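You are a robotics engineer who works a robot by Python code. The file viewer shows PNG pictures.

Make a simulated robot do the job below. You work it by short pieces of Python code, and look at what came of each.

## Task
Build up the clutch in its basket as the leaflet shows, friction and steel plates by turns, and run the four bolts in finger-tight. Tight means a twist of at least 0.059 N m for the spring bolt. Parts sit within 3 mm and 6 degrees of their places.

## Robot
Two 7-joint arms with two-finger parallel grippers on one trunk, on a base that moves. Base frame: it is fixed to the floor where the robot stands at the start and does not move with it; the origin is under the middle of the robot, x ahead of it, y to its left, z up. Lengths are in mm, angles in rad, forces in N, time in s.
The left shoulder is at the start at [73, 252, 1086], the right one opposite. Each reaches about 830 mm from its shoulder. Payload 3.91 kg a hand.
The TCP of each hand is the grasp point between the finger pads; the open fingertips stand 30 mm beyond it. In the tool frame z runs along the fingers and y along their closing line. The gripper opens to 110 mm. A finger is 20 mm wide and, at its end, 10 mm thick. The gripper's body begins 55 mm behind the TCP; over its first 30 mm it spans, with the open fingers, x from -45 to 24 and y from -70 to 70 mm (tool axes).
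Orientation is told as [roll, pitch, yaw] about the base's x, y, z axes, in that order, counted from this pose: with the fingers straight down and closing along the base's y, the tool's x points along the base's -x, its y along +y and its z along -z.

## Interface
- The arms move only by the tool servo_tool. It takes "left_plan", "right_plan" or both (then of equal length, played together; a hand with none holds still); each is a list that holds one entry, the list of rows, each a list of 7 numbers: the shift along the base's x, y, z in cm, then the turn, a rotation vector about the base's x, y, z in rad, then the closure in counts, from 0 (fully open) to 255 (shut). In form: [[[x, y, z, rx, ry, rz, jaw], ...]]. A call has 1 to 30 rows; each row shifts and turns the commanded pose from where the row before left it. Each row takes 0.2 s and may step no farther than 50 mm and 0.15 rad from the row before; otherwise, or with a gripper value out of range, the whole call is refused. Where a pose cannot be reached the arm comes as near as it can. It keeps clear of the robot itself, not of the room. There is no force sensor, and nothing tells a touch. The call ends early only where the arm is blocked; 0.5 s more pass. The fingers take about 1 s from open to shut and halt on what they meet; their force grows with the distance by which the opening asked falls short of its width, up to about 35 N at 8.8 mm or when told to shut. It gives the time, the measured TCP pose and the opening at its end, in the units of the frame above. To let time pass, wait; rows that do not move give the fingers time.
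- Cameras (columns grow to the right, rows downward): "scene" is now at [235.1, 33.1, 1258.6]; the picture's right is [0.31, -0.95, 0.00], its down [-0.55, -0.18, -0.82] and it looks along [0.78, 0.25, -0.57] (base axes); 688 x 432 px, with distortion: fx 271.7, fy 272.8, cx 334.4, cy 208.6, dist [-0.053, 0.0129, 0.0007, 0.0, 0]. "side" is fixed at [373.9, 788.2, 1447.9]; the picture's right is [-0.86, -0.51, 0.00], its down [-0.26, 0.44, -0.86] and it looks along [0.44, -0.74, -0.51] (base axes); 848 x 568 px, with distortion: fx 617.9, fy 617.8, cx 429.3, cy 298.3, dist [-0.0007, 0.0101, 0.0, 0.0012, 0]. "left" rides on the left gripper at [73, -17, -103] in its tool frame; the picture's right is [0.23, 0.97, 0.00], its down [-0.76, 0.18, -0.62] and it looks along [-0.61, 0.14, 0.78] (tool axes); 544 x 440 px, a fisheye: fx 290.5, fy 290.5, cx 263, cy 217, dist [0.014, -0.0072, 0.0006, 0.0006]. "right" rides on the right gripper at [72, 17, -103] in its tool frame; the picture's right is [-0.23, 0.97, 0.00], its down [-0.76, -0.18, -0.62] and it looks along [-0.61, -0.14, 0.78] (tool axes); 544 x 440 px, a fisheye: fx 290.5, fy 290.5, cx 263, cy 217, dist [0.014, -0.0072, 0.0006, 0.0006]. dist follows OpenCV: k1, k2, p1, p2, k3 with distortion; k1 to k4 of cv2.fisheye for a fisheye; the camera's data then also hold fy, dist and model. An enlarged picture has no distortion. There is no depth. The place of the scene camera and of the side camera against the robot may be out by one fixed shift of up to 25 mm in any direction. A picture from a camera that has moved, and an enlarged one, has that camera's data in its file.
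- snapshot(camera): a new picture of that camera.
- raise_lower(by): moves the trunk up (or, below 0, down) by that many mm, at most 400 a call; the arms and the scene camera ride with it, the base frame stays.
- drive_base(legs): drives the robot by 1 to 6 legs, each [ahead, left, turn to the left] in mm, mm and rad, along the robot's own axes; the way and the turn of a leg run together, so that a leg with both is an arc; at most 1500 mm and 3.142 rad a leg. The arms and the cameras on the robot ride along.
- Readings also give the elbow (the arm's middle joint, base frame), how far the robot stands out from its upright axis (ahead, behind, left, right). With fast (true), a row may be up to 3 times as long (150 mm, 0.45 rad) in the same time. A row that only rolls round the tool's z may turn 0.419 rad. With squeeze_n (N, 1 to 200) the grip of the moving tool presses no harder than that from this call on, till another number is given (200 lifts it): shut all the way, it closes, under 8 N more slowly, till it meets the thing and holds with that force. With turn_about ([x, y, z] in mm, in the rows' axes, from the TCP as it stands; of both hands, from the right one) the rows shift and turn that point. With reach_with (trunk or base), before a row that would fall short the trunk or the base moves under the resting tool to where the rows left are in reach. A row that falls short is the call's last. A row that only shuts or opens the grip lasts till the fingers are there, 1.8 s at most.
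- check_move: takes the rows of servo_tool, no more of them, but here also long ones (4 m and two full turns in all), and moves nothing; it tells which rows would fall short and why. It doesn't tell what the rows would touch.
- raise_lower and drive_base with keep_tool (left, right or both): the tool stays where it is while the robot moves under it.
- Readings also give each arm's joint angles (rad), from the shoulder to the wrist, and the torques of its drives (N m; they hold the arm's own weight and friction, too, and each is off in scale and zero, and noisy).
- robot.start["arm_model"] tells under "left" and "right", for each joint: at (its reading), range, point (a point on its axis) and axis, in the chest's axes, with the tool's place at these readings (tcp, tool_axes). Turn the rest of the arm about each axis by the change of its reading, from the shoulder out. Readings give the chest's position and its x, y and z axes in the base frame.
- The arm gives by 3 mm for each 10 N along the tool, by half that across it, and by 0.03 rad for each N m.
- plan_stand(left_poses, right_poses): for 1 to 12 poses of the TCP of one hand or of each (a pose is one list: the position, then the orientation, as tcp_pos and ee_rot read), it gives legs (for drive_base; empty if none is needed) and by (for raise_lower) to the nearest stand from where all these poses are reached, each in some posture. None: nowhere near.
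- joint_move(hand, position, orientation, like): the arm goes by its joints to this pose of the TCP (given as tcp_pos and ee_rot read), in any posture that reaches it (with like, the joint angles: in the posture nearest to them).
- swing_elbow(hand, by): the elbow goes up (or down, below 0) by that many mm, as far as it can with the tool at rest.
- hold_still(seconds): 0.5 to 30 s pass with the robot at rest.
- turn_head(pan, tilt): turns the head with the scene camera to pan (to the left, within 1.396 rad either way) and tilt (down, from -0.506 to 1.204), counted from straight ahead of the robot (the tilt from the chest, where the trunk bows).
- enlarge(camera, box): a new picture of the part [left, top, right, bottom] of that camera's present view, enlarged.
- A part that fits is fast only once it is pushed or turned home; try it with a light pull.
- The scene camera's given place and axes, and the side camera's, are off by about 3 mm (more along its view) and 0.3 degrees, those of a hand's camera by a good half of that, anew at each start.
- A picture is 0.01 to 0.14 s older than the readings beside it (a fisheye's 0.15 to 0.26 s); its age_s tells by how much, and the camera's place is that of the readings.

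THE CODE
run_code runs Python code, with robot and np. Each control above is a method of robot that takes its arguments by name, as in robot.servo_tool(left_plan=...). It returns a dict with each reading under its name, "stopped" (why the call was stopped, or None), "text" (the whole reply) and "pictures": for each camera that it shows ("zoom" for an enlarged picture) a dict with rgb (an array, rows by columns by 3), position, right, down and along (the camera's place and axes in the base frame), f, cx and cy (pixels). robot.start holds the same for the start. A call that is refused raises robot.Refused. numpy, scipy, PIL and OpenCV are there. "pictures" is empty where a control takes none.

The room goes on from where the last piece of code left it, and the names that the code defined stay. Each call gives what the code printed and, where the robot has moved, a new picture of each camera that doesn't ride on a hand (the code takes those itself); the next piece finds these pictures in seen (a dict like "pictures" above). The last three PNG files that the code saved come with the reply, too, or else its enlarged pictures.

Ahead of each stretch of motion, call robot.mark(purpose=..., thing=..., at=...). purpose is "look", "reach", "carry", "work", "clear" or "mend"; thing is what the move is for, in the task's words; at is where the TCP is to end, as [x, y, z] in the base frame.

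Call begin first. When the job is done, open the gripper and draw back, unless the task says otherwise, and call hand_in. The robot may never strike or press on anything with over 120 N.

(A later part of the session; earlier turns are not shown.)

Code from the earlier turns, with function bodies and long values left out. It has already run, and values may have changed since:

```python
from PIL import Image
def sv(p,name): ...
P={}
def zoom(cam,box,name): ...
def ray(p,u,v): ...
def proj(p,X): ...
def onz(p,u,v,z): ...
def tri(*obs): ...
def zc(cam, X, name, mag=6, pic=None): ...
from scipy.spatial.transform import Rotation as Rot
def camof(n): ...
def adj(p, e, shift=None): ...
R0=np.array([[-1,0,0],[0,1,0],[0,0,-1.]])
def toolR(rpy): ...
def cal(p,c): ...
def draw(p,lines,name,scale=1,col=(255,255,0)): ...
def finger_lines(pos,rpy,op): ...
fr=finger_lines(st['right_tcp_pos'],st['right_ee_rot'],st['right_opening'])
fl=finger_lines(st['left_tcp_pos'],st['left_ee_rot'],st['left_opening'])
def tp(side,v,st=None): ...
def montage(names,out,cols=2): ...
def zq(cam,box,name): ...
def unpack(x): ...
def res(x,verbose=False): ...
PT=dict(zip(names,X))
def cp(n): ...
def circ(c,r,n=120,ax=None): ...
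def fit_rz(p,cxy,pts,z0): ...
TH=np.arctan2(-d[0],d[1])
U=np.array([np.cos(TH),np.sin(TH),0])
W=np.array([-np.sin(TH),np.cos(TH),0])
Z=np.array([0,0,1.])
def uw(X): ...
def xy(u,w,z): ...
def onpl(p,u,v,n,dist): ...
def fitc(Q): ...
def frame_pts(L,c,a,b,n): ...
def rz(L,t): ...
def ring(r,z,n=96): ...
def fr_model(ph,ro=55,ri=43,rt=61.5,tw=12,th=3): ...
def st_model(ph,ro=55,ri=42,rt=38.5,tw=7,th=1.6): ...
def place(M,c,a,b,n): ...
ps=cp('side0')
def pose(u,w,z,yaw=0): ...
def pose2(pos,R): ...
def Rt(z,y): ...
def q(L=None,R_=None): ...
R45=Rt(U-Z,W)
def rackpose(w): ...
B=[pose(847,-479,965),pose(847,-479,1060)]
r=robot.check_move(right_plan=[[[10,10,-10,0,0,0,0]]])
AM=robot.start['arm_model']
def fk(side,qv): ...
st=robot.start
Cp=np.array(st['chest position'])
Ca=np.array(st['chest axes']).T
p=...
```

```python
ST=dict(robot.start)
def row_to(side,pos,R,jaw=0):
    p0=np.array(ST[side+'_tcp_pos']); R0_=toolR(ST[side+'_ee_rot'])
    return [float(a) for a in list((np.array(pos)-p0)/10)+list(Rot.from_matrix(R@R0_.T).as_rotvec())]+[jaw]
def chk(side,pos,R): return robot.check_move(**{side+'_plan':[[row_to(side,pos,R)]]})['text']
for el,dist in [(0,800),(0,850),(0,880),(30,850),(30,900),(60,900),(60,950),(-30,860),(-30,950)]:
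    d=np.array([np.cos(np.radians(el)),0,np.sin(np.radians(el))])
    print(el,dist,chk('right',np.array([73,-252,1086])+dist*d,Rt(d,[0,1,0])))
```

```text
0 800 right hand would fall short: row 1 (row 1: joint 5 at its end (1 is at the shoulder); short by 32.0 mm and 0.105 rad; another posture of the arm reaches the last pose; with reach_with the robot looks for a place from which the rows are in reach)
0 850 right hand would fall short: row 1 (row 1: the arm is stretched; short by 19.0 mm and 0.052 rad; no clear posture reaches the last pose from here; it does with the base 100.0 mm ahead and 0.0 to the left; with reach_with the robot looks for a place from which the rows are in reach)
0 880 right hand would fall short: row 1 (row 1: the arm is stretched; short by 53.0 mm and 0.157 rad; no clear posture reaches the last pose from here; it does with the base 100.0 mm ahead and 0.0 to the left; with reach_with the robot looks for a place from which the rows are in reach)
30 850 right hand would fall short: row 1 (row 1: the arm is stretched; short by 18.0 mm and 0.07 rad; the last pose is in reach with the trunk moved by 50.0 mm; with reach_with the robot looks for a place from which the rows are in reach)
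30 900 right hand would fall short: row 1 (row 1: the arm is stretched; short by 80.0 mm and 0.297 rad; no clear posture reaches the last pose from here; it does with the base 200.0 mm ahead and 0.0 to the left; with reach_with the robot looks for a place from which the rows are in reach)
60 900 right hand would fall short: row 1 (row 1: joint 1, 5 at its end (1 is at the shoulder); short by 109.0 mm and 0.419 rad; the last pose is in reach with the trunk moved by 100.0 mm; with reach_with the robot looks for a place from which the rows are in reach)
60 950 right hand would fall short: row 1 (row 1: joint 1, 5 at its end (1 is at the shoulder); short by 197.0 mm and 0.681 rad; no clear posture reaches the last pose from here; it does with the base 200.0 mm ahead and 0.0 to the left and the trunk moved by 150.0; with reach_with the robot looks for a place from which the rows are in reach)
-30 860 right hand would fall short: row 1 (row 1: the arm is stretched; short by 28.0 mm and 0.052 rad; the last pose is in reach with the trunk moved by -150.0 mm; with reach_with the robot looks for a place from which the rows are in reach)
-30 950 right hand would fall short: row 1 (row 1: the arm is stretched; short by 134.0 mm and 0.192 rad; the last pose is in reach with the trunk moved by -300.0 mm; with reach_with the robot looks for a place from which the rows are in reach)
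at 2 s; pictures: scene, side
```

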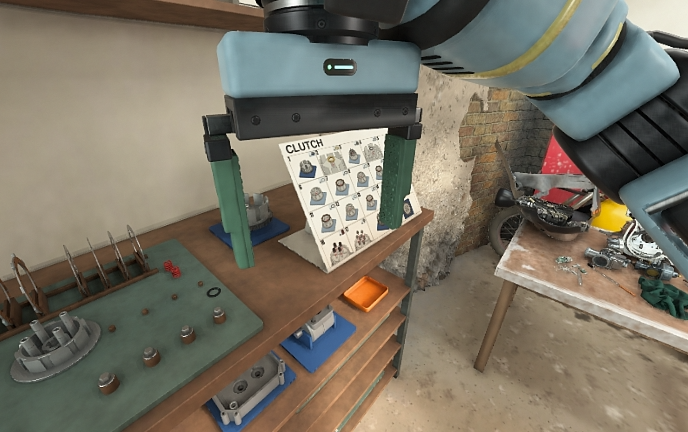

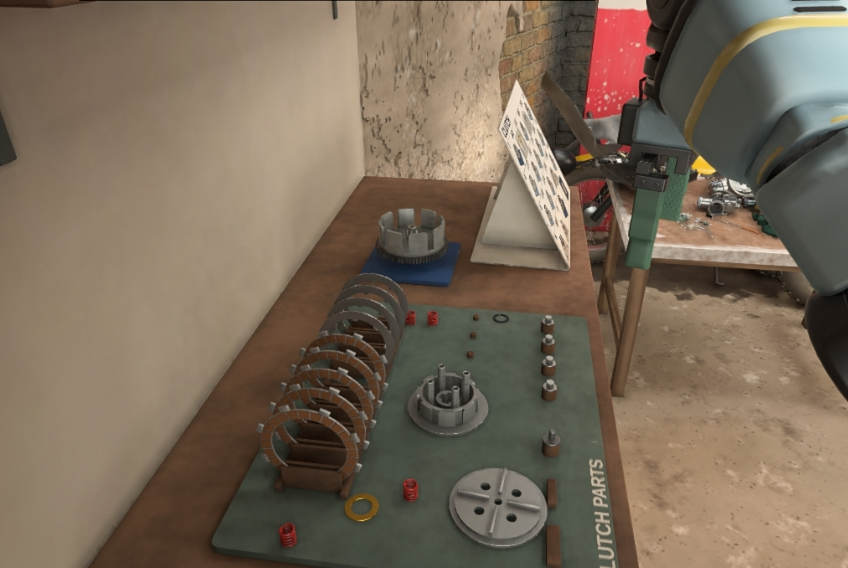

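```python
LIM=np.array(AM['right']['range'])
def Rx(a): c,s=np.cos(a),np.sin(a); return np.array([[1,0,0],[0,c,-s],[0,s,c]])
def Ry(a): c,s=np.cos(a),np.sin(a); return np.array([[c,0,s],[0,1,0],[-s,0,c]])
def Rz(a): c,s=np.cos(a),np.sin(a); return np.array([[c,-s,0],[s,c,0],[0,0,1]])
for sd in('left','right'): print(sd,fk(sd,np.zeros(7))[3].round(2).tolist(),fk(sd,np.zeros(7))[1].round(2).tolist())
```

```text
left [[0.0, -1.0, 0.0], [1.0, 0.0, -0.0], [0.0, -0.0, 1.0], [-0.0, -1.0, -0.0], [0.0, -0.0, 1.0], [-0.0, -1.0, -0.0], [0.0, -0.0, 1.0]] [[-1.0, 0.0, -0.0], [0.0, 1.0, 0.0], [0.0, 0.0, -1.0]]
right [[0.0, -1.0, 0.0], [-1.0, 0.0, 0.0], [-0.0, -0.0, -1.0], [0.0, -1.0, 0.0], [-0.0, -0.0, -1.0], [0.0, -1.0, 0.0], [-0.0, -0.0, -1.0]] [[-1.0, -0.0, -0.0], [-0.0, 1.0, -0.0], [0.0, -0.0, -1.0]]
at 2 s; pictures: none, as the robot has not moved
```

```python
from scipy.optimize import brentq
def fkc(side,qv):
    s=1 if side=='left' else -1
    S=np.array([20,s*252,0.]); Rs=Ry(-qv[0])@Rx(s*qv[1])@Rz(s*qv[2]); El=S+Rs@[30,0,-333]; Re=Rs@Ry(-qv[3]); Wr=El+Re@[-30,0,-307]
    Rtl=Re@Rz(s*qv[4])@Ry(-qv[5])@Rz(s*qv[6])@R0
    return S,El,Wr,Wr+190*Rtl[:,2],Rtl
def ik_all(side,pos,R,Cp,Ca,psis=np.radians(np.arange(-180,180,5))):
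    # returns list of (psi,q,elbow,wrist,shoulder) in base frame; psi=0: elbow up, positive: outwards
    s=1 if side=='left' else -1
    p=Ca.T@(np.array(pos)-Cp); Rc=Ca.T@R; Wr=p-190*Rc[:,2]; S=np.array([20,s*252,0.]); d=Wr-S; D=np.linalg.norm(d)
    g=lambda q4: np.array([30,0,-333])+Ry(-q4)@[-30,0,-307]
    if D>np.linalg.norm(g(0.19)) or D<np.linalg.norm(g(2.51)): return []
    q4=brentq(lambda x:np.linalg.norm(g(x))-D,0.19,2.51); v=g(q4); e=np.array([30,0,-333.])
    a0=v/D; b0=e-a0*(e@a0); b0/=np.linalg.norm(b0); F0=np.c_[a0,b0,np.cross(a0,b0)]
    a=d/D; up=Ca.T@[0,0,1.]; b=up-a*(up@a); b/=np.linalg.norm(b); c=np.cross(a,b)*(-s)
    out=[]
    for ps in psis:
        bb=b*np.cos(ps)+c*np.sin(ps); Rs=np.c_[a,bb,np.cross(a,bb)]@F0.T
        e1=Rot.from_matrix(Rs).as_euler('YXZ')
        for (A,B,C) in [e1,(e1[0]+np.pi,np.pi-e1[1],e1[2]+np.pi)]:
            wr=lambda x,c=0:(x-c+np.pi)%(2*np.pi)-np.pi+c
            q1,q2,q3=wr(-A,0.9),wr(s*B,1),wr(s*C)
            if not(LIM[0,0]<q1<LIM[0,1] and LIM[1,0]<q2<LIM[1,1] and abs(q3)<LIM[2,1]): continue
            Rw=(Rs@Ry(-q4)).T@Rc@R0.T; e2=Rot.from_matrix(Rw).as_euler('ZYZ')
            for (A2,B2,C2) in [e2,(e2[0]+np.pi,-e2[1],e2[2]+np.pi)]:
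                qv=np.array([q1,q2,q3,q4,wr(s*A2),-B2,wr(s*C2)])
                if np.all(qv>LIM[:,0]) and np.all(qv<LIM[:,1]): out.append((ps,qv,Cp+Ca@(S+Rs@e),Cp+Ca@Wr,Cp+Ca@S))
    return out
def chest(u,w,phi,dz,tilt,cx):
    h=TH+np.radians(phi); return xy(u,w,1096+dz)+Rz(h)@[cx,0,0], Rz(h)@Ry(tilt)
LEAF=np.array([xy(695,w,1147) for w in np.linspace(-494,-915,30)]+[xy(695-151*t,-492,1147-266*t) for t in np.linspace(0,1,20)]+[xy(695+39*t,-492,1147-266*t) for t in np.linspace(0.2,1,15)])
def segd(Pn,a,b):
    t=np.clip((Pn-a)@(b-a)/((b-a)@(b-a)),0,1); return np.linalg.norm(Pn-(a+np.outer(t,b-a)),axis=1).min()
def leafclear(sol): return min(segd(LEAF,sol[4],sol[2])-65,segd(LEAF,sol[2],sol[3])-55)
print(fkc('right',st['right_joint angles'])[3],fk('right',st['right_joint angles'])[0])
def down(yaw): return Rz(TH+np.radians(yaw))@R0
def rate(side,pos,R,ch,nm):
    so=[x for x in ik_all(side,pos,R,*ch) if x[1][5]>0 or side=='left']
    if not so: print('  ',nm,'NONE'); return
    D=np.linalg.norm(so[0][3]-so[0][4]); ok=[x for x in so if leafclear(x)>20]
    print('  ',nm,'D %.0f'%D,'psi',np.degrees([so[0][0],so[-1][0]]).round(),'clear psi',np.degrees([ok[0][0],ok[-1][0]]).round() if ok else None, 'q@60',[x[1] for x in so if abs(x[0]-np.radians(60))<.01][:1])
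for (u,w,phi) in [(212,-100,45),(212,-130,15),(212,-100,20)]:
  for dz,tilt,cx in [(0,.536,56),(120,.28,35)]:
    ch=chest(u,w,phi,dz,tilt,cx); print(u,w,phi,dz)
    rate('right',xy(847,-479,965),down(0),ch,'bask low'); rate('right',xy(847,-479,1060),down(0),ch,'bask hi')
    if phi>30: rate('right',xy(800,125,919),down(45),ch,'washer'); rate('right',xy(866,179,925),down(45),ch,'spr1'); rate('right',xy(592,-260,940),down(45),ch,'b4')
    else:
        for ww in(102,-212): rate('left',xy(862,ww,947)-75*R45[:,2],R45,ch,'rack%d'%ww)
```

```text
[ 259.89 -123.9   263.35] [ 259.86 -123.7   263.25]
212 -100 45 0
   bask low D 482 psi [-115.  115.] clear psi [-115.   25.] q@60 [array([ 1.32,  2.25, -1.19,  1.63, -1.1 ,  1.29, -2.95])]
   bask hi D 505 psi [-105.  105.] clear psi [-105.   80.] q@60 []
   washer D 502 psi [ 45. 120.] clear psi [ 45. 120.] q@60 [array([ 2.58,  0.63, -2.24,  1.54, -1.16,  1.24, -2.43])]
   spr1 D 587 psi [-135.  135.] clear psi [-135.  135.] q@60 [array([ 2.42,  0.44, -2.16,  1.02, -1.09,  1.36, -2.7 ])]
   b4 NONE
212 -100 45 120
   bask low D 485 psi [-130.  130.] clear psi [-130.   55.] q@60 [array([ 1.25,  2.06, -1.49,  1.62, -1.3 ,  1.11, -2.85])]
   bask hi D 484 psi [-115.  115.] clear psi [-115.   95.] q@60 [array([ 1.06,  2.18, -1.22,  1.63, -1.15,  1.24, -2.9 ])]
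   washer D 530 psi [-150.  150.] clear psi [-150.  150.] q@60 [array([ 2.03,  0.57, -2.2 ,  1.39, -1.3 ,  1.08, -2.44])]
   spr1 D 613 psi [-160.  155.] clear psi [-160.  155.] q@60 [array([ 1.89,  0.35, -2.13,  0.8 , -1.14,  1.22, -2.78])]
   b4 NONE
212 -130 15 0
   bask low D 519 psi [-115.  115.] clear psi [-115.  -20.] q@60 [array([-0.18,  2.16,  0.47,  1.45, -1.09,  1.32, -2.72])]
   bask hi D 540 psi [-105.  105.] clear psi [-105.   80.] q@60 [array([-0.04,  2.25,  0.45,  1.34, -0.97,  1.5 , -2.79])]
   rack102 D 461 psi [-180.  175.] clear psi [-180.  175.] q@60 [array([ 2.6 ,  0.41, -2.08,  1.73,  1.19, -0.85,  1.31])]
   rack-212 D 574 psi [ 60. 105.] clear psi [ 60. 105.] q@60 [array([ 2.47, -0.4 , -1.85,  1.12,  1.27, -1.13,  1.42])]
212 -130 15 120
   bask low D 534 psi [-140.  140.] clear psi [-140.   50.] q@60 [array([ 2.28,  1.02, -2.43,  1.37, -1.23,  1.15, -2.7 ])]
   bask hi D 533 psi [-120.  120.] clear psi [-120.  100.] q@60 [array([-0.59,  2.17,  0.57,  1.38, -1.11,  1.29, -2.73])]
   rack102 D 482 psi [-180.  175.] clear psi [-180.  175.] q@60 [array([ 2.1 ,  0.35, -2.15,  1.63,  0.88, -0.76,  1.49])]
   rack-212 D 589 psi [ 85. 115.] clear psi [ 85. 115.] q@60 []
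212 -100 20 0
   bask low D 513 psi [-115.  115.] clear psi [-115.  -15.] q@60 [array([ 0.11,  2.06,  0.15,  1.48, -1.09,  1.32, -2.8 ])]
   bask hi D 534 psi [-105.  105.] clear psi [-105.   80.] q@60 [array([ 0.21,  2.17,  0.16,  1.37, -0.97,  1.49, -2.87])]
   rack102 D 486 psi [-180.  175.] clear psi [-180.  175.] q@60 [array([ 2.55,  0.23, -2.  ,  1.61,  1.22, -0.86,  1.28])]
   rack-212 NONE
212 -100 20 120
   bask low D 526 psi [-135.  135.] clear psi [-135.   50.] q@60 [array([-0.65,  1.96,  0.48,  1.41, -1.24,  1.15, -2.76])]
   bask hi D 525 psi [-120.  120.] clear psi [-120.  100.] q@60 [array([-0.33,  2.04,  0.29,  1.42, -1.12,  1.29, -2.8 ])]
   rack102 D 506 psi [-180.  175.] clear psi [-180.  175.] q@60 [array([ 2.07,  0.17, -2.11,  1.52,  0.93, -0.76,  1.45])]
   rack-212 NONE
at 2 s; pictures: none, as the robot has not moved
```

```python
p=zq('side',[570,40,800,290],'s_body')
def box_lines(x0,x1,y0,y1,z0,z1):
    return [np.array(L,float) for L in ([[x0,y0,z0],[x1,y0,z0],[x1,y1,z0],[x0,y1,z0],[x0,y0,z0]],[[x0,y0,z1],[x1,y0,z1],[x1,y1,z1],[x0,y1,z1],[x0,y0,z1]],[[x0,y0,z0],[x0,y0,z1]],[[x1,y0,z0],[x1,y0,z1]],[[x1,y1,z0],[x1,y1,z1]],[[x0,y1,z0],[x0,y1,z1]])]
def intool(Ls,pos,R): return [L@R.T+np.array(pos) for L in Ls]
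body=box_lines(-24,24,-60,60,-55,-75)+box_lines(-45,-24,-25,25,-75,-110)
draw(cp('s_body'),intool(body,st['left_tcp_pos'],toolR(st['left_ee_rot']))+fl,'o1.png',1)
p=zq('scene',[180,0,460,176],'c_body')
draw(cp('c_body'),intool(body,st['right_tcp_pos'],toolR(st['right_ee_rot']))+fr,'o2.png',1.3)
ps=cp('s_wash')
for nm,uv,z in [('rail top corner R',(409,196),897),('rail top corner L',(379,192),897),('rail foot R',(409,217),889),('rail foot L',(381,213),889),('wall top R',(381,87),915),('wall top L',(100,60),915)]:
    print(nm,uw(onz(ps,*uv,z)))
for nm,pts in [('out',[(399,258),(559,250),(479,189),(475,318),(420,208),(537,207),(535,299),(418,300)]),('in',[(429,255),(529,250),(479,211),(478,292),(443,225),(515,224),(514,280),(443,282)])]:
    print(nm,fitc(np.array([uw(onz(ps,*uv,890.3))[:2] for uv in pts])))
```

```text
rail top corner R [819.07 117.3  897.  ]
rail top corner L [826.46 117.15 897.  ]
rail foot R [819.81 116.72 889.  ]
rail foot L [826.77 116.5  889.  ]
wall top R [828.95 101.21 915.  ]
wall top L [898.77 102.55 915.  ]
out (array([800.53, 125.57,  19.12]), np.float64(1.008378996368208))
in (array([800.46, 125.42,  11.85]), np.float64(0.5357821503084601))
at 2 s; pictures: o1.png, o2.png
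```

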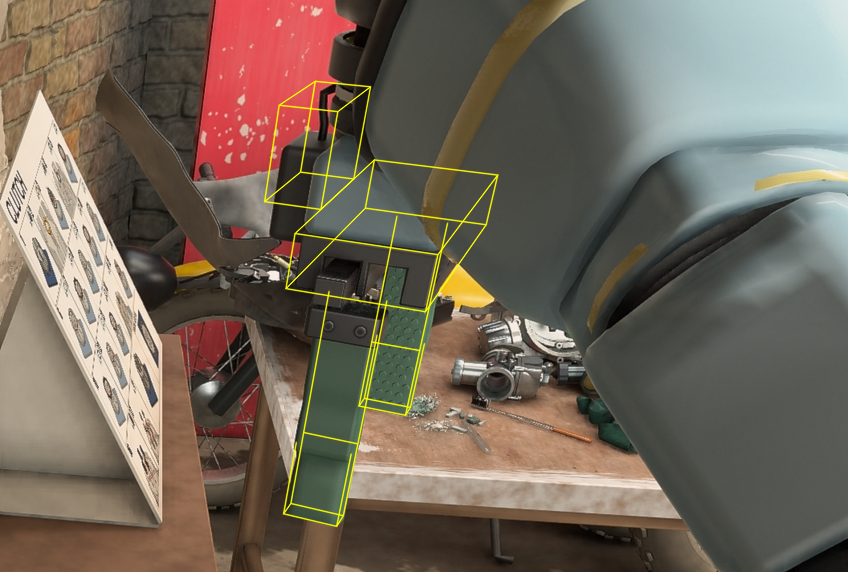

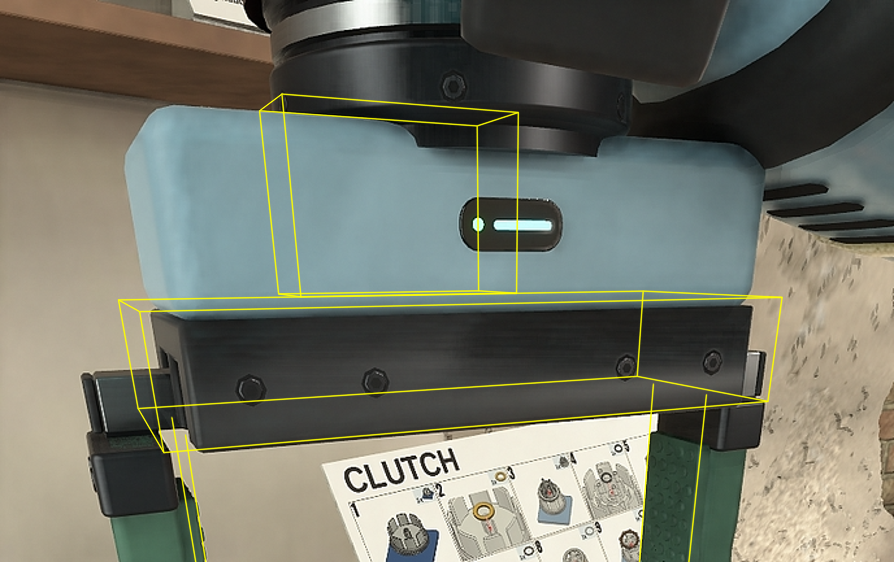

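```python
def upd(r):
    for k,v in r.items():
        if k not in('text','pictures'): ST[k]=v
    return r
def brief(r=None,sides=('left','right')):
    r=r or ST
    if r.get('stopped'): print('STOPPED:',r['stopped'])
    print('t',r['clock'],'base',r['robot x, y, heading'],'chest',r['chest position'],'tilt %.3f'%np.arccos(r['chest axes'][2][2]))
    for sd in sides:
        print(sd,'uw',uw(r[sd+'_tcp_pos']),'rot',r[sd+'_ee_rot'],'open',r[sd+'_opening'],'elbow',uw(r[sd+'_elbow']).round(),'q',r[sd+'_joint angles'])
for nm in('left0','right0'):
    p=cp(nm); print(nm,[onz(p,u,2,0).round()[:2].tolist() for u in (100,200,300,400,480)])
robot.mark(purpose='reach',thing='first friction plate',at=[476.5,222.0,1368.3])
r=upd(robot.raise_lower(by=150)); print(r['text'])
```

```text
left0 [[389.0, -565.0], [366.0, -85.0], [280.0, 324.0], [118.0, 744.0], [-104.0, 1150.0]]
right0 [[5.0, -757.0], [191.0, -331.0], [292.0, 65.0], [332.0, 505.0], [313.0, 964.0]]
clock: 3.9
left_tcp_pos: [480.8, 222.9, 1365.7]
left_ee_rot: [-0.001, 0.007, 0.002]
left_opening: 109.9
left_joint angles: [2.363, 0.536, -1.569, 1.23, -1.161, 2.019, -2.351]
left_joint torques: [17.25, -1.52, 6.87, -2.37, -0.25, 0.09, 0.12]
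left_elbow: [266.2, 395.0, 1413.5]
right_tcp_pos: [417.7, -124.1, 1337.3]
right_ee_rot: [-0.004, 0.006, 0.0]
right_opening: 110.2
right_joint angles: [2.211, 0.449, -1.311, 1.524, -1.15, 2.018, -1.915]
right_joint torques: [16.44, -0.29, 6.4, -2.68, 0.05, 0.12, 0.01]
right_elbow: [297.3, -368.8, 1380.9]
trunk travel left (down, up): [-500.0, 14.0]
robot x, y, heading: [-0.4, 1.0, -0.002]
stands out: [534.0, 280.0, 464.0, 444.0]
chest position: [0.0, 1.1, 1247.7]
chest axes: [[0.9803, 0.0, -0.1976], [0.0, 1.0, -0.0001], [0.1976, 0.0001, 0.9803]]
head pan, tilt: [-0.449, 0.45]
at 4 s; pictures: scene, side
```

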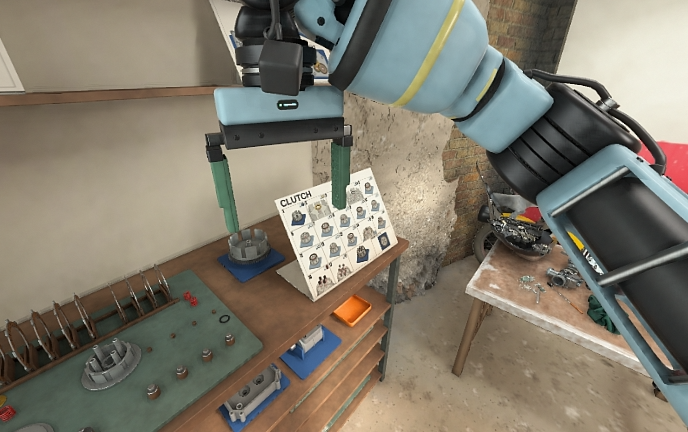

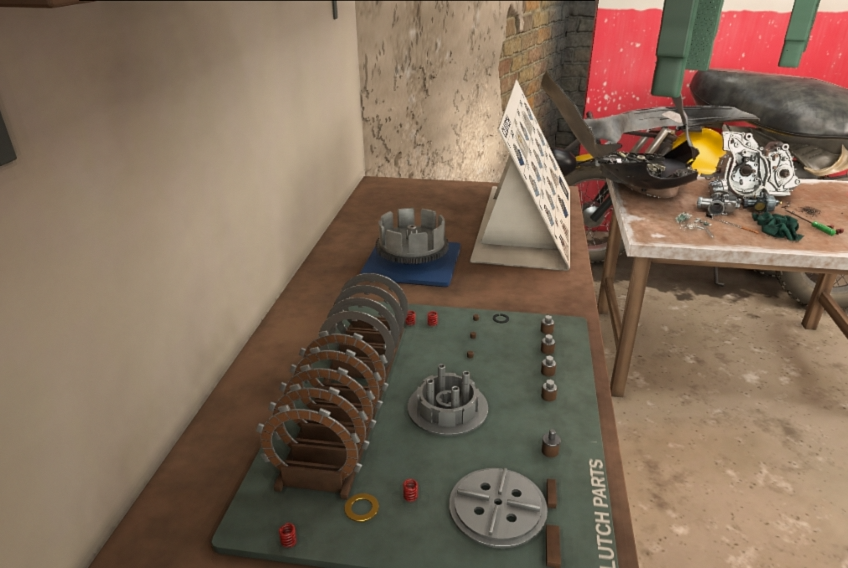

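```python
P['scene2']=seen['scene']
p=zq('scene',[315,165,400,260],'lf2'); 
Image.fromarray(p['rgb']).resize((p['rgb'].shape[1]*3//2,p['rgb'].shape[0]*3//2),Image.LANCZOS).save('o1.png')
p=zq('scene',[345,205,400,260],'lf3'); sv(p,'o2.png')
p=zq('scene',[200,0,380,113],'c_cam'); sv(p,'o3.png')
```

```text
at 4 s; pictures: o1.png, o2.png, o3.png
```

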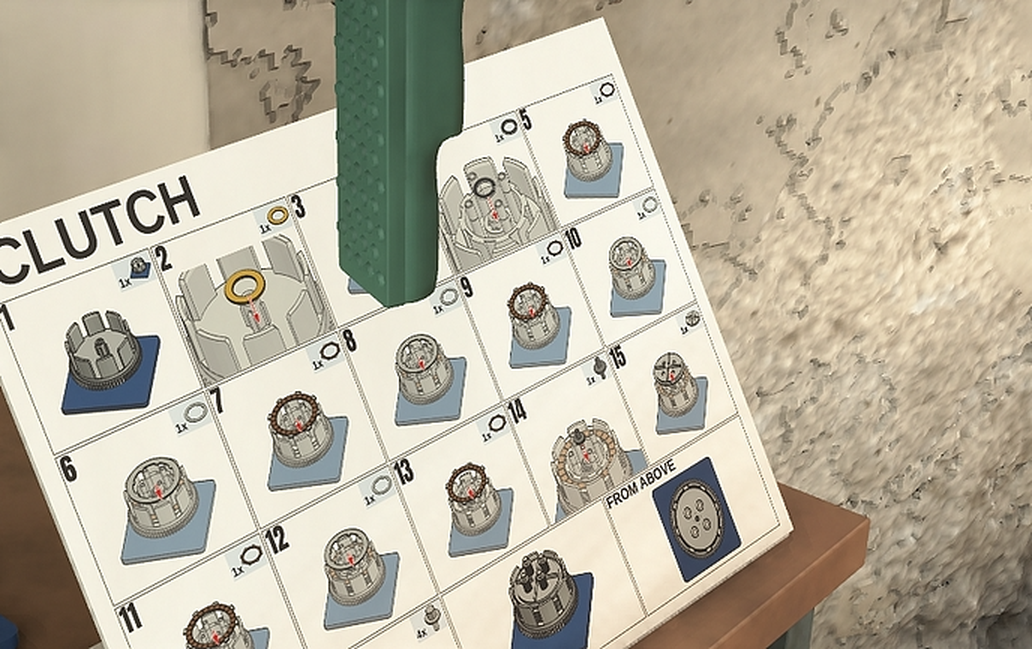

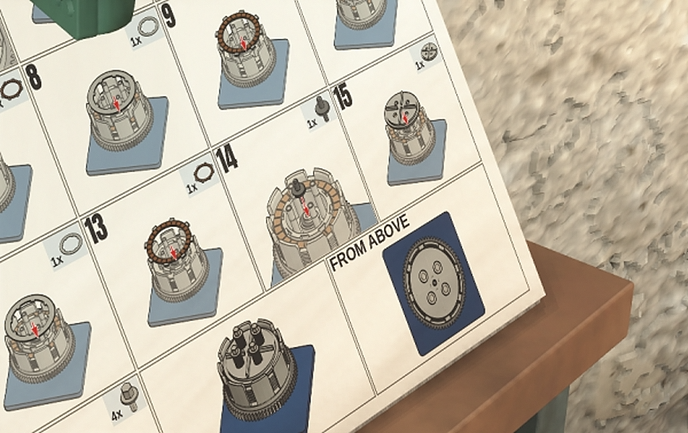

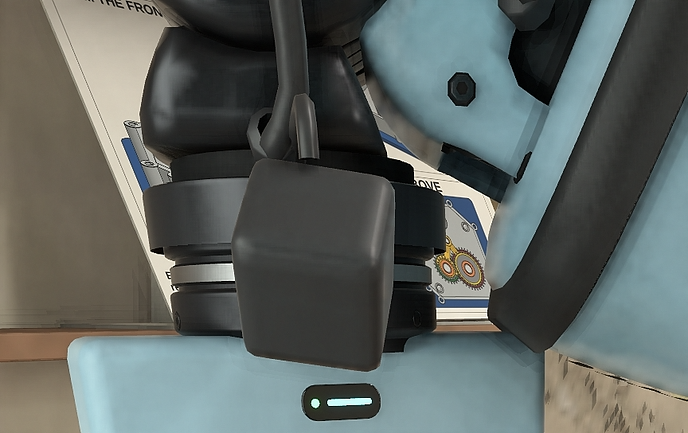

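```python
robot.mark(purpose='look',thing='parts mat and bench edge',at=[480.8,222.9,1365.7])
r=upd(robot.turn_head(pan=-0.55,tilt=0.85)); brief(r)
p=robot.snapshot(camera='scene')['pictures']['scene']; P['c3']=p; print({k:v for k,v in p.items() if k!='rgb'})
draw(cp('c3'),[circ([0,0,z],280) for z in (0,250)]+[(np.array([xy(503,w,0) for w in np.linspace(-900,300,40)]),(255,0,0))],'o1.png',1.5)
```

```text
t 5.2 base [-0.5, 1.0, -0.002] chest [-2.1, -0.7, 1248.2] tilt 0.197
left uw [ 526.85   24.75 1368.7 ] rot [0.001, 0.002, 0.001] open 109.9 elbow [ 399.  263. 1415.] q [2.363, 0.536, -1.569, 1.232, -1.161, 2.019, -2.349]
right uw [ 335.48 -272.73 1338.7 ] rot [-0.002, 0.002, 0.001] open 110.2 elbow [ 136. -455. 1386.] q [2.211, 0.449, -1.311, 1.525, -1.15, 2.016, -1.915]
{'position': array([ 114.3,  -49.6, 1406.1]), 'right': array([-0.52, -0.85, -0.  ]), 'down': array([-0.64,  0.39, -0.66]), 'along': array([ 0.56, -0.35, -0.75]), 'f': 271.7, 'cx': 334.4, 'cy': 208.6, 'fy': 272.8, 'dist': array([-0.05,  0.01,  0.  ,  0.  ,  0.  ]), 'model': 'radial', 'age_s': 0.105}
at 5 s; pictures: scene, side, o1.png
```

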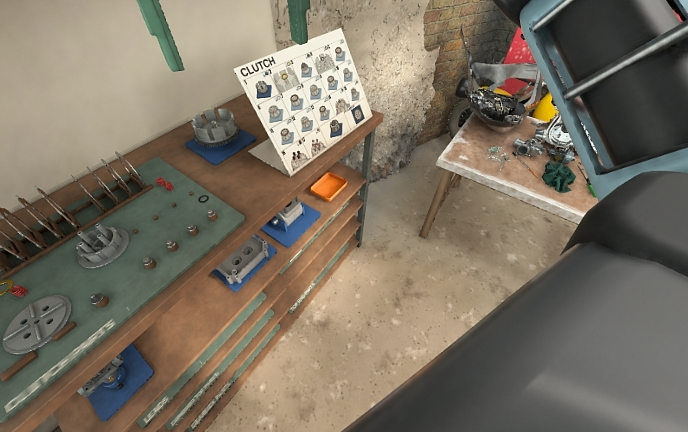

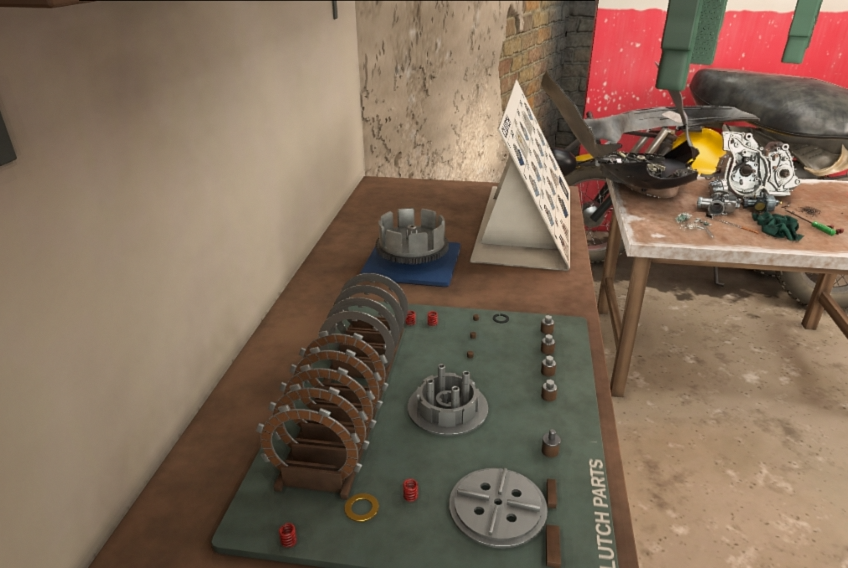

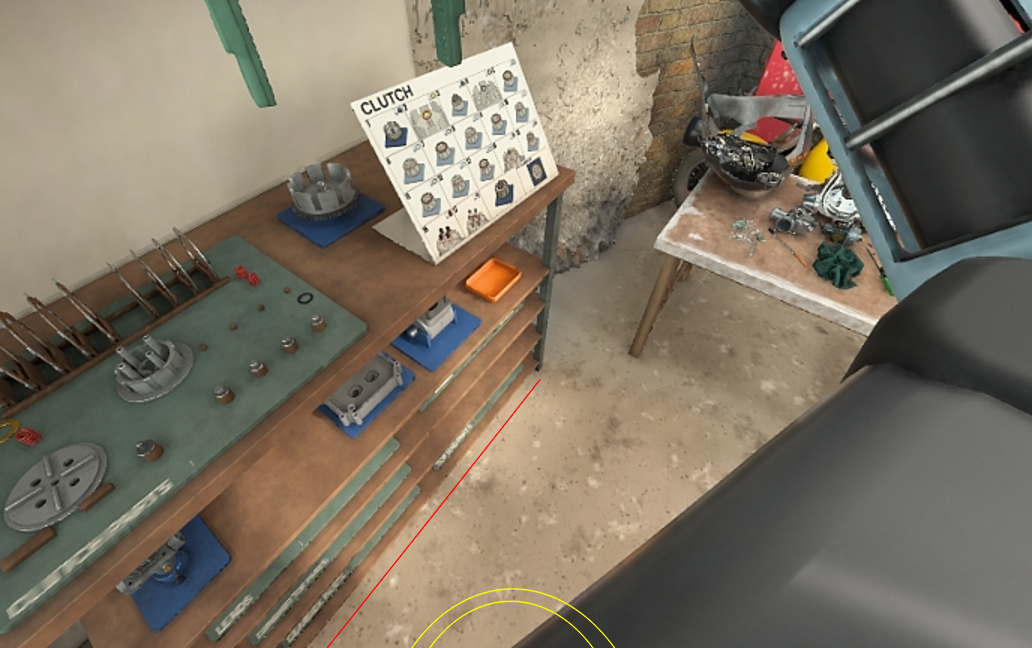

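```python
print([onz(cp('c3'),u,430,z).round().tolist() for u in (260,300,340) for z in (0,250)])
for uu,ww in [(800,-100),(820,-100),(840,-100),(860,-100),(820,0),(840,0),(860,0),(840,-200),(860,-200),(840,100),(860,100)]:
    print(uu,ww,end=' '); q([pose(uu,ww+250,1000)],[pose(uu,ww-250,1000)])
def rate(side,pos,R,ch,nm,ps0=60):
    so=[x for x in ik_all(side,pos,R,*ch) if x[1][5]>0 and x[0]>=-0.5]
    if not so: print('  ',nm,'NONE'); return
    D=np.linalg.norm(so[0][3]-so[0][4]); ok=[x for x in so if leafclear(x)>20]
    b=min(so,key=lambda x:abs(x[0]-np.radians(ps0))+0.001*x[1][1])
    print('  ',nm,'D %.0f'%D,'psi',np.degrees([so[0][0],so[-1][0]]).round(),'clear',np.degrees([ok[0][0],ok[-1][0]]).round() if ok else None, 'q@%.0f'%np.degrees(b[0]),b[1])
def cam_az(az): return down(az-180)   # fingers down, camera on the side of azimuth az (bench frame)
for (u,w,phi) in [(215,-10,25),(215,-180,10)]:
    ch=chest(u,w,phi,152,.197,-2); print(u,w,phi)
    rate('right',xy(847,-479,965),cam_az(90),ch,'bask low',30); rate('right',xy(847,-479,1040),cam_az(90),ch,'bask hi',30)
    rate('left',xy(862,102,947)-72*R45[:,2],R45,ch,'rack1')
    if phi>20:
        rate('right',xy(800,125,919),cam_az(120),ch,'washer');rate('right',xy(726,-54,935),cam_az(120),ch,'hub');rate('right',xy(666,-286,919),cam_az(120),ch,'clip');rate('right',xy(592,-260,940),cam_az(120),ch,'b4')
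    else:
        rate('left',xy(862,-212,943)-72*R45[:,2],R45,ch,'rack9'); rate('right',xy(720,-290,1040),cam_az(90),ch,'hand',30)
        for sg in(1,-1):
            Rh=Rt(np.cos(1.3)*U-np.sin(1.3)*W,sg*Z); rate('left',xy(720,-290,1012)-72*Rh[:,2],Rh,ch,'handL%d'%sg)
```

```text
[[321.0, 188.0, 0.0], [287.0, 145.0, 250.0], [237.0, 48.0, 0.0], [218.0, 30.0, 250.0], [152.0, -92.0, 0.0], [149.0, -85.0, 250.0]]
800 -100 [[225.0, 0.0, 0.0], [0.0, 0.0, 0.262]] -100.0 uw [208.23 -85.24] phi -7.0
820 -100 [[225.0, 0.0, 0.0], [0.0, 0.0, 0.262]] -100.0 uw [208.23 -85.24] phi -7.0
840 -100 [[225.0, 0.0, 0.0], [0.0, 0.0, 0.262]] -100.0 uw [208.23 -85.24] phi -7.0
860 -100 none
820 0 [[150.0, 225.0, 0.0], [0.0, 0.0, 0.262]] -100.0 uw [224.06 151.4 ] phi -7.0
840 0 [[150.0, 225.0, 0.0], [0.0, 0.0, 0.262]] -100.0 uw [224.06 151.4 ] phi -7.0
860 0 none
840 -200 [[300.0, -150.0, 0.0], [0.0, 0.0, 0.262]] -100.0 uw [ 220.81 -252.47] phi -7.0
860 -200 none
840 100 [[150.0, 225.0, 0.0], [0.0, 0.0, 0.262]] -100.0 uw [224.06 151.4 ] phi -7.0
860 100 [[150.0, 225.0, 0.0], [0.0, 0.0, 0.262]] -100.0 uw [224.06 151.4 ] phi -7.0
215 -10 25
   bask low D 574 psi [-25. 165.] clear [-25.  50.] q@30 [-0.7   2.08 -0.07  1.12 -0.67  0.92 -1.67]
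   bask hi D 567 psi [-25. 140.] clear [-25.  95.] q@30 [-0.45  2.16 -0.24  1.17 -0.62  1.03 -1.68]
   rack1 D 577 psi [ 30. 135.] clear [ 30. 135.] q@60 [ 1.85 -0.2  -2.1   1.1  -2.09  0.7  -1.81]
   washer D 599 psi [ 35. 160.] clear [ 35. 160.] q@60 [ 1.77  0.16 -2.14  0.93 -1.2   1.13 -0.98]
   hub D 443 psi [ 50. 135.] clear [ 50. 135.] q@60 [ 2.02  0.72 -2.3   1.81 -1.5   0.99 -0.67]
   clip D 359 psi [ 10. 130.] clear [ 10. 130.] q@60 [-0.37  1.8  -0.03  2.14 -1.75  0.95 -0.96]
   b4 D 280 psi [ 15. 125.] clear [ 15. 125.] q@60 [-0.13  1.83 -0.28  2.43 -1.9   0.99 -0.69]
215 -180 10
   bask low D 580 psi [ 40. 165.] clear [40. 45.] q@40 [-1.08  2.56  0.55  1.08 -0.85  1.01 -1.25]
   bask hi D 574 psi [ 40. 140.] clear [40. 95.] q@40 [-0.91  2.56  0.5   1.12 -0.8   1.11 -1.26]
   rack1 D 502 psi [ 40. 150.] clear [ 40. 150.] q@60 [ 1.95  0.51 -2.21  1.54 -2.31  0.63 -1.72]
   rack9 D 576 psi [ 35. 120.] clear [ 35. 120.] q@60 [ 1.84 -0.25 -2.11  1.11 -2.13  0.92 -1.56]
   hand D 464 psi [ 40. 120.] clear [ 40. 120.] q@40 [ 2.39  0.39 -2.54  1.72 -0.96  0.9  -0.58]
   handL1 D 528 psi [ 40. 175.] clear [ 40. 175.] q@60 [ 1.7   0.16 -2.24  1.4   1.27  0.71 -1.3 ]
   handL-1 D 528 psi [ 40. 175.] clear [ 40. 175.] q@60 [ 1.7   0.16 -2.24  1.4   1.27  0.71  1.84]
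at 5 s; pictures: scene, side
```

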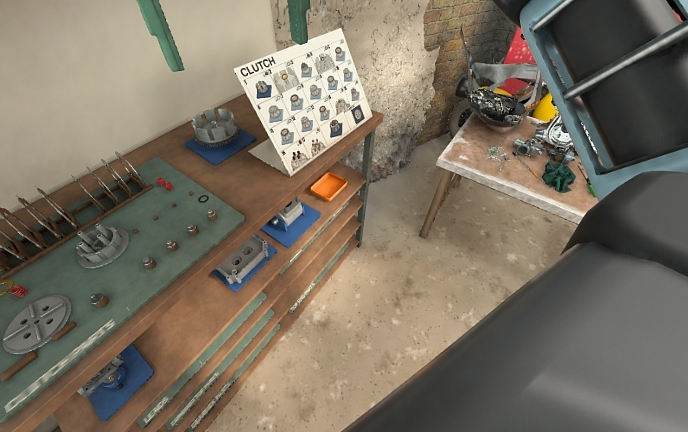

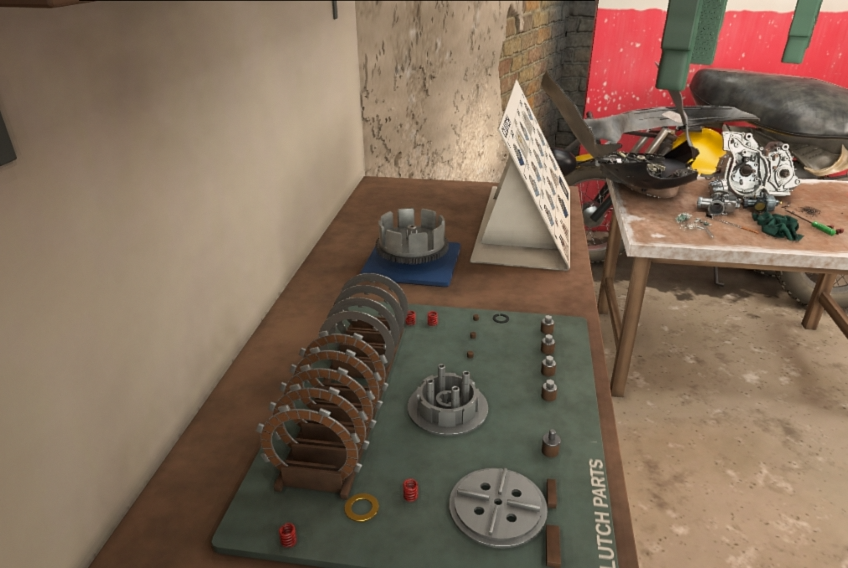

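```python
def armframes(side,r):
    qv=np.array(r[side+'_joint angles']); s=1 if side=='left' else -1
    Cp=np.array(r['chest position']); Ca=np.array(r['chest axes']).T
    S,El,Wr,T,Rtl=fkc(side,qv); Re=Ry(-qv[0])@Rx(s*qv[1])@Rz(s*qv[2])@Ry(-qv[3])
    return Cp+Ca@S,Cp+Ca@El,Cp+Ca@Wr,Ca@Re
r2={'right_joint angles':[2.211,0.449,-1.311,1.524,-1.15,2.018,-1.915],'chest position':[0.0,1.1,1247.7],'chest axes':[[0.9803,0.0,-0.1976],[0.0,1.0,-0.0001],[0.1976,0.0001,0.9803]]}
S_,E_,W_,Re=armframes('right',r2)
Ls=[np.array([W_,W_+Re[:,2]*307])]
for s_,rr in [(50,55),(100,50),(150,40),(200,40),(260,50)]: Ls.append(circ(W_+Re[:,2]*s_,rr,ax=(Re[:,0],Re[:,1])))
draw(cp('scene2'),Ls,'o1.png',1.8)
```

```text
at 5 s; pictures: o1.png
```

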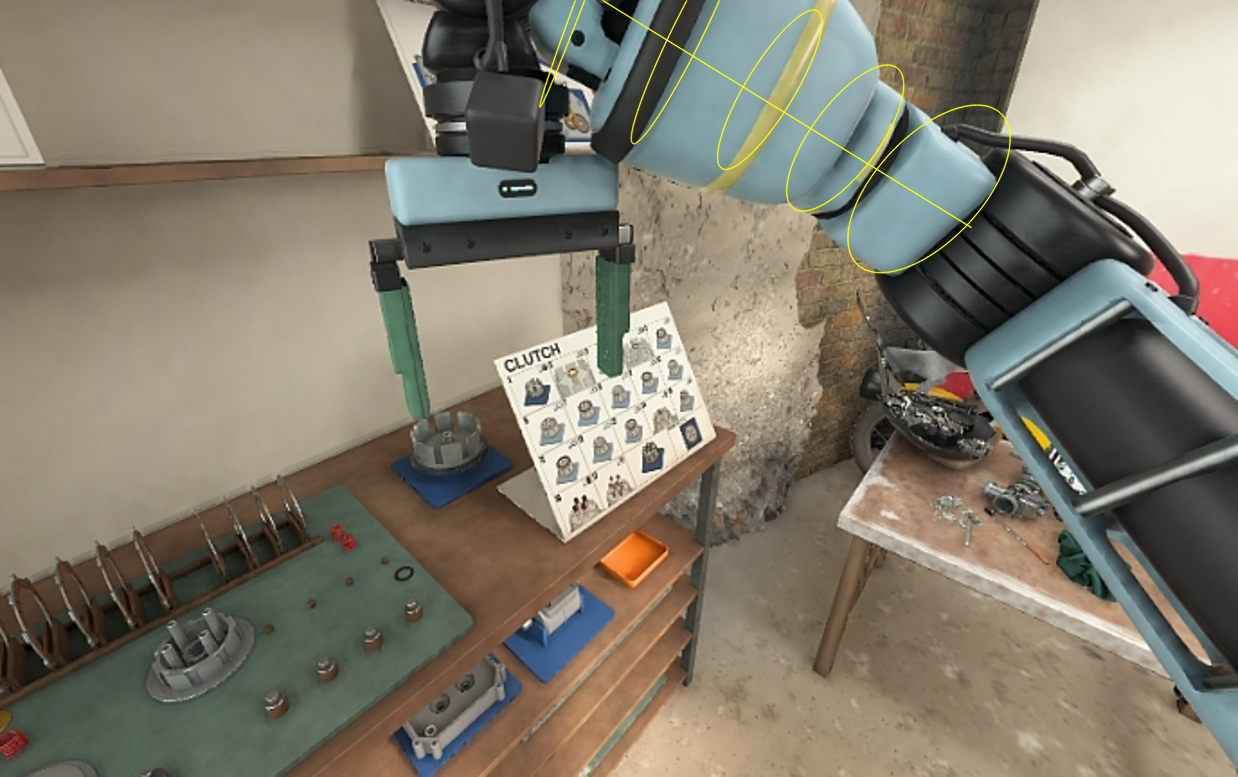

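```python
def fore_clear(side,qv,Cp,Ca):
    r={side+'_joint angles':qv,'chest position':Cp,'chest axes':Ca.T}
    S_,E_,W_,Re=armframes(side,r); a=Re[:,2]
    return min(segd(LEAF,W_,W_+a*140)-56,segd(LEAF,W_+a*140,W_+a*260)-44,segd(LEAF,S_,E_)-62)
def clear_now(r=None):
    r=r or ST
    return fore_clear('right',r['right_joint angles'],np.array(r['chest position']),np.array(r['chest axes']).T)
for (u,w,phi) in [(215,-10,25),(215,0,30),(220,-60,20),(220,-140,8),(220,-180,10),(220,-200,15),(220,-250,15)]:
    ch=chest(u,w,phi,152,.197,-2); print(u,w,phi)
    for tz in (952,964):
        so=[x for x in ik_all('right',xy(847,-479,tz+30),cam_az(90),*ch,psis=np.radians(np.arange(0,111,10))) if x[1][5]>0]
        print('   tip',tz,[(int(round(np.degrees(x[0]))),'A' if x[1][1]<1.57 else 'B',round(x[1][2],1),int(fore_clear('right',x[1],*ch))) for x in so if x[1][1]<1.57 or x[0]<0.6].__repr__().replace('np.float64',''))
```

```text
215 -10 25
   tip 952 [(0, 'B', (-0.5), 75), (10, 'B', (-0.4), 69), (20, 'B', (-0.2), 63), (30, 'B', (-0.1), 55), (70, 'A', (-2.3), 13), (80, 'A', (-1.7), 0), (90, 'A', (-1.0), -13), (100, 'A', (-0.5), -26), (110, 'A', (-0.2), -37)]
   tip 964 [(0, 'B', (-0.5), 81), (10, 'B', (-0.4), 76), (20, 'B', (-0.3), 70), (30, 'B', (-0.1), 63), (70, 'A', (-2.4), 22), (80, 'A', (-1.8), 9), (90, 'A', (-1.0), -4), (100, 'A', (-0.5), -17), (110, 'A', (-0.3), -29)]
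215 0 30
   tip 952 [(0, 'A', (2.5), 78), (0, 'B', (-0.6), 78), (10, 'B', (-0.5), 73), (20, 'B', (-0.5), 66), (30, 'B', (-0.4), 58), (80, 'A', (0.5), 0), (90, 'A', (0.2), -14), (100, 'A', (0.2), -27), (110, 'A', (0.3), -38)]
   tip 964 [(0, 'A', (2.5), 84), (0, 'B', (-0.6), 84), (10, 'B', (-0.6), 79), (20, 'B', (-0.5), 73), (30, 'B', (-0.4), 66), (90, 'A', (0.3), -4), (100, 'A', (0.2), -18), (110, 'A', (0.3), -30)]
220 -60 20
   tip 952 [(0, 'B', (-0.3), 74), (10, 'B', (-0.2), 69), (20, 'B', (-0.1), 63), (30, 'B', (0.1), 56), (60, 'A', (-2.5), 28), (70, 'A', (-2.1), 15), (80, 'A', (-1.7), 1), (90, 'A', (-1.3), -12), (100, 'A', (-0.9), -24), (110, 'A', (-0.6), -35)]
   tip 964 [(0, 'B', (-0.4), 80), (10, 'B', (-0.2), 76), (20, 'B', (-0.1), 71), (30, 'B', (0.0), 64), (60, 'A', (-2.5), 37), (70, 'A', (-2.2), 24), (80, 'A', (-1.8), 10), (90, 'A', (-1.3), -3), (100, 'A', (-0.9), -16), (110, 'A', (-0.6), -28)]
220 -140 8
   tip 952 [(50, 'A', (-2.4), 34), (60, 'A', (-2.2), 24), (70, 'A', (-2.0), 13), (80, 'A', (-1.8), 2), (90, 'A', (-1.5), -9), (100, 'A', (-1.3), -20), (110, 'A', (-1.1), -30)]
   tip 964 [(50, 'A', (-2.4), 43), (60, 'A', (-2.2), 33), (70, 'A', (-2.0), 22), (80, 'A', (-1.8), 10), (90, 'A', (-1.5), -1), (100, 'A', (-1.3), -12), (110, 'A', (-1.1), -23)]
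220 -180 10
   tip 952 [(50, 'A', (-2.4), 40), (60, 'A', (-2.2), 29), (70, 'A', (-2.0), 18), (80, 'A', (-1.8), 6), (90, 'A', (-1.5), -6), (100, 'A', (-1.3), -17), (110, 'A', (-1.1), -33)]
   tip 964 [(50, 'A', (-2.4), 48), (60, 'A', (-2.2), 38), (70, 'A', (-2.0), 26), (80, 'A', (-1.8), 14), (90, 'A', (-1.5), 1), (100, 'A', (-1.3), -9), (110, 'A', (-1.1), -24)]
220 -200 15
   tip 952 [(30, 'B', (0.3), 62), (50, 'A', (-2.5), 47), (60, 'A', (-2.3), 36), (70, 'A', (-2.0), 23), (80, 'A', (-1.8), 10), (90, 'A', (-1.5), -1), (100, 'A', (-1.2), -19), (110, 'A', (-1.0), -36)]
   tip 964 [(30, 'B', (0.3), 69), (50, 'A', (-2.5), 56), (60, 'A', (-2.3), 45), (70, 'A', (-2.1), 32), (80, 'A', (-1.8), 18), (90, 'A', (-1.5), 5), (100, 'A', (-1.2), -10), (110, 'A', (-1.0), -28)]
220 -250 15
   tip 952 [(50, 'A', (-2.5), 51), (60, 'A', (-2.3), 40), (70, 'A', (-2.0), 28), (80, 'A', (-1.8), 15), (90, 'A', (-1.5), 1), (100, 'A', (-1.3), -19), (110, 'A', (-1.0), -39)]
   tip 964 [(50, 'A', (-2.5), 59), (60, 'A', (-2.3), 48), (70, 'A', (-2.0), 36), (80, 'A', (-1.8), 23), (90, 'A', (-1.5), 9), (100, 'A', (-1.3), -10), (110, 'A', (-1.0), -31)]
at 5 s; pictures: none, as the robot has not moved
```

```python
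from scipy.spatial.transform import Slerp
def drive_to(u,w,phi,**kw):
    x,y,h=ST['robot x, y, heading']; T=xy(u,w,0); th=TH+np.radians(phi)-h
    d=Rz(-h)@(T-[x,y,0])
    k=1 if abs(th)<1e-4 else (th/2)/np.sin(th/2)
    v=Rz(-th/2)@d*k
    r=upd(robot.drive_base(legs=[[float(v[0]),float(v[1]),float(th)]],**kw)); x,y,h=r['robot x, y, heading']
    print('now at',uw([x,y,0])[:2],np.degrees(h-TH).round(1)); return r
CMD={}
def sync(*sides):
    for sd in sides or ('left','right'): CMD[sd]=(np.array(ST[sd+'_tcp_pos'],float),toolR(ST[sd+'_ee_rot']))
OPEN={'left':110.,'right':110.}
def cnt(op): return float(np.clip(255*(1-op/110.),0,255))
def traj(side,wps,start=None,op0=None,smooth=1.2):
    # wps: (pos,R,opening,mm per row[,rad per row]) ; None keeps the last; returns poses per row
    p,R=start or CMD[side]; op=OPEN[side] if op0 is None else op0
    T=[0];Ps=[p];Rs=[R];Os=[op]
    for w in wps:
        p2=p if w[0] is None else np.array(w[0],float); R2=R if w[1] is None else w[1]; o2=op if w[2] is None else w[2]
        v=w[3] if len(w)>3 else 42; om=w[4] if len(w)>4 else 0.135
        n=max(np.linalg.norm(p2-p)/v,Rot.from_matrix(R2@R.T).magnitude()/om,abs(o2-op)/22,0.3)
        if len(w)>5: n=max(n,w[5])
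        T.append(T[-1]+n);Ps.append(p2);Rs.append(R2);Os.append(o2);p,R,op=p2,R2,o2
    T=np.array(T);Ps=np.array(Ps); tot=T[-1]+smooth; N=int(np.ceil(tot-1e-6)); sl=Slerp(T,Rot.from_matrix(np.array(Rs)))
    out=[]
    for k in range(1,N+1):
        ts=np.clip(k*tot/N-np.linspace(0,smooth,9),0,T[-1])
        out.append((np.array([np.interp(ts,T,Ps[:,i]).mean() for i in range(3)]),sl(ts).mean().as_matrix(),float(np.interp(ts,T,Os).mean())))
    return out
def rows_of(side,tr):
    p,R=CMD[side]; rows=[]
    for p2,R2,o in tr:
        rows.append([float(a) for a in list((p2-p)/10)+list(Rot.from_matrix(R2@R.T).as_rotvec())]+[cnt(o)]); p,R=p2,R2
    return rows
def play(L=None,R_=None,check=False,quiet=False,**kw):
    trs={k:list(v) for k,v in(('left',L),('right',R_)) if v}
    n=max(len(v) for v in trs.values())
    for k in trs: trs[k]+= [trs[k][-1]]*(n-len(trs[k]))
    if check:
        if n>30: print('long plan',n); trs={k:v[1::2]+([v[-1]] if n%2 else []) for k,v in trs.items()}
        t=robot.check_move(**{k+'_plan':[rows_of(k,v)] for k,v in trs.items()})['text']; print('check',n,'rows:',t); return t=='every row is in reach'
    for i in range(0,n,30):
        part={k:v[i:i+30] for k,v in trs.items()}
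        r=upd(robot.servo_tool(**{k+'_plan':[rows_of(k,v)] for k,v in part.items()},**kw))
        for k,v in part.items(): CMD[k]=(v[-1][0],v[-1][1]); OPEN[k]=v[-1][2]
        if r['stopped']: print('STOPPED',r['stopped'],r['text'][-300:]); break
    if not quiet:
        for k in trs: show(k)
    return r
def psi_now(side):
    S_,E_,W_,_=armframes(side,ST); a=(W_-S_)/np.linalg.norm(W_-S_); b=Z-a*(Z@a); b/=np.linalg.norm(b); c=np.cross(a,b)*(1 if side=='right' else -1); e=E_-S_
    return np.degrees(np.arctan2(e@c,e@b))
def show(k):
    p=np.array(ST[k+'_tcp_pos']); R=toolR(ST[k+'_ee_rot'])
    print(k,'t',ST['clock'],'uw',uw(p),'err',uw(p-CMD[k][0]),'rot err(deg)',uw(np.degrees(Rot.from_matrix(R@CMD[k][1].T).as_rotvec())),'open',ST[k+'_opening'],'psi %.0f'%psi_now(k),'q',ST[k+'_joint angles'],('leaf %.0f'%clear_now() if k=='right' else ''))
robot.mark(purpose='reach',thing='first friction plate and thrust washer',at=[float(a) for a in xy(811,102,998)])
r=drive_to(218,70,13); brief(r); print(r['stands out']); sync()
```

```text
now at [219.46  68.89] 12.9
t 7.8 base [177.0, 146.9, 0.613] chest [173.0, 146.1, 1248.9] tilt 0.196
left uw [ 631.96  394.49 1367.2 ] rot [-0.001, 0.001, 0.617] open 109.9 elbow [ 391.  519. 1416.] q [2.365, 0.536, -1.569, 1.232, -1.161, 2.019, -2.349]
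right uw [ 648.94   42.95 1339.5 ] rot [0.001, 0.002, 0.614] open 110.2 elbow [ 589. -224. 1385.] q [2.211, 0.449, -1.311, 1.524, -1.15, 2.018, -1.915]
[530.0, 280.0, 464.0, 444.0]
at 8 s; pictures: scene, side
```

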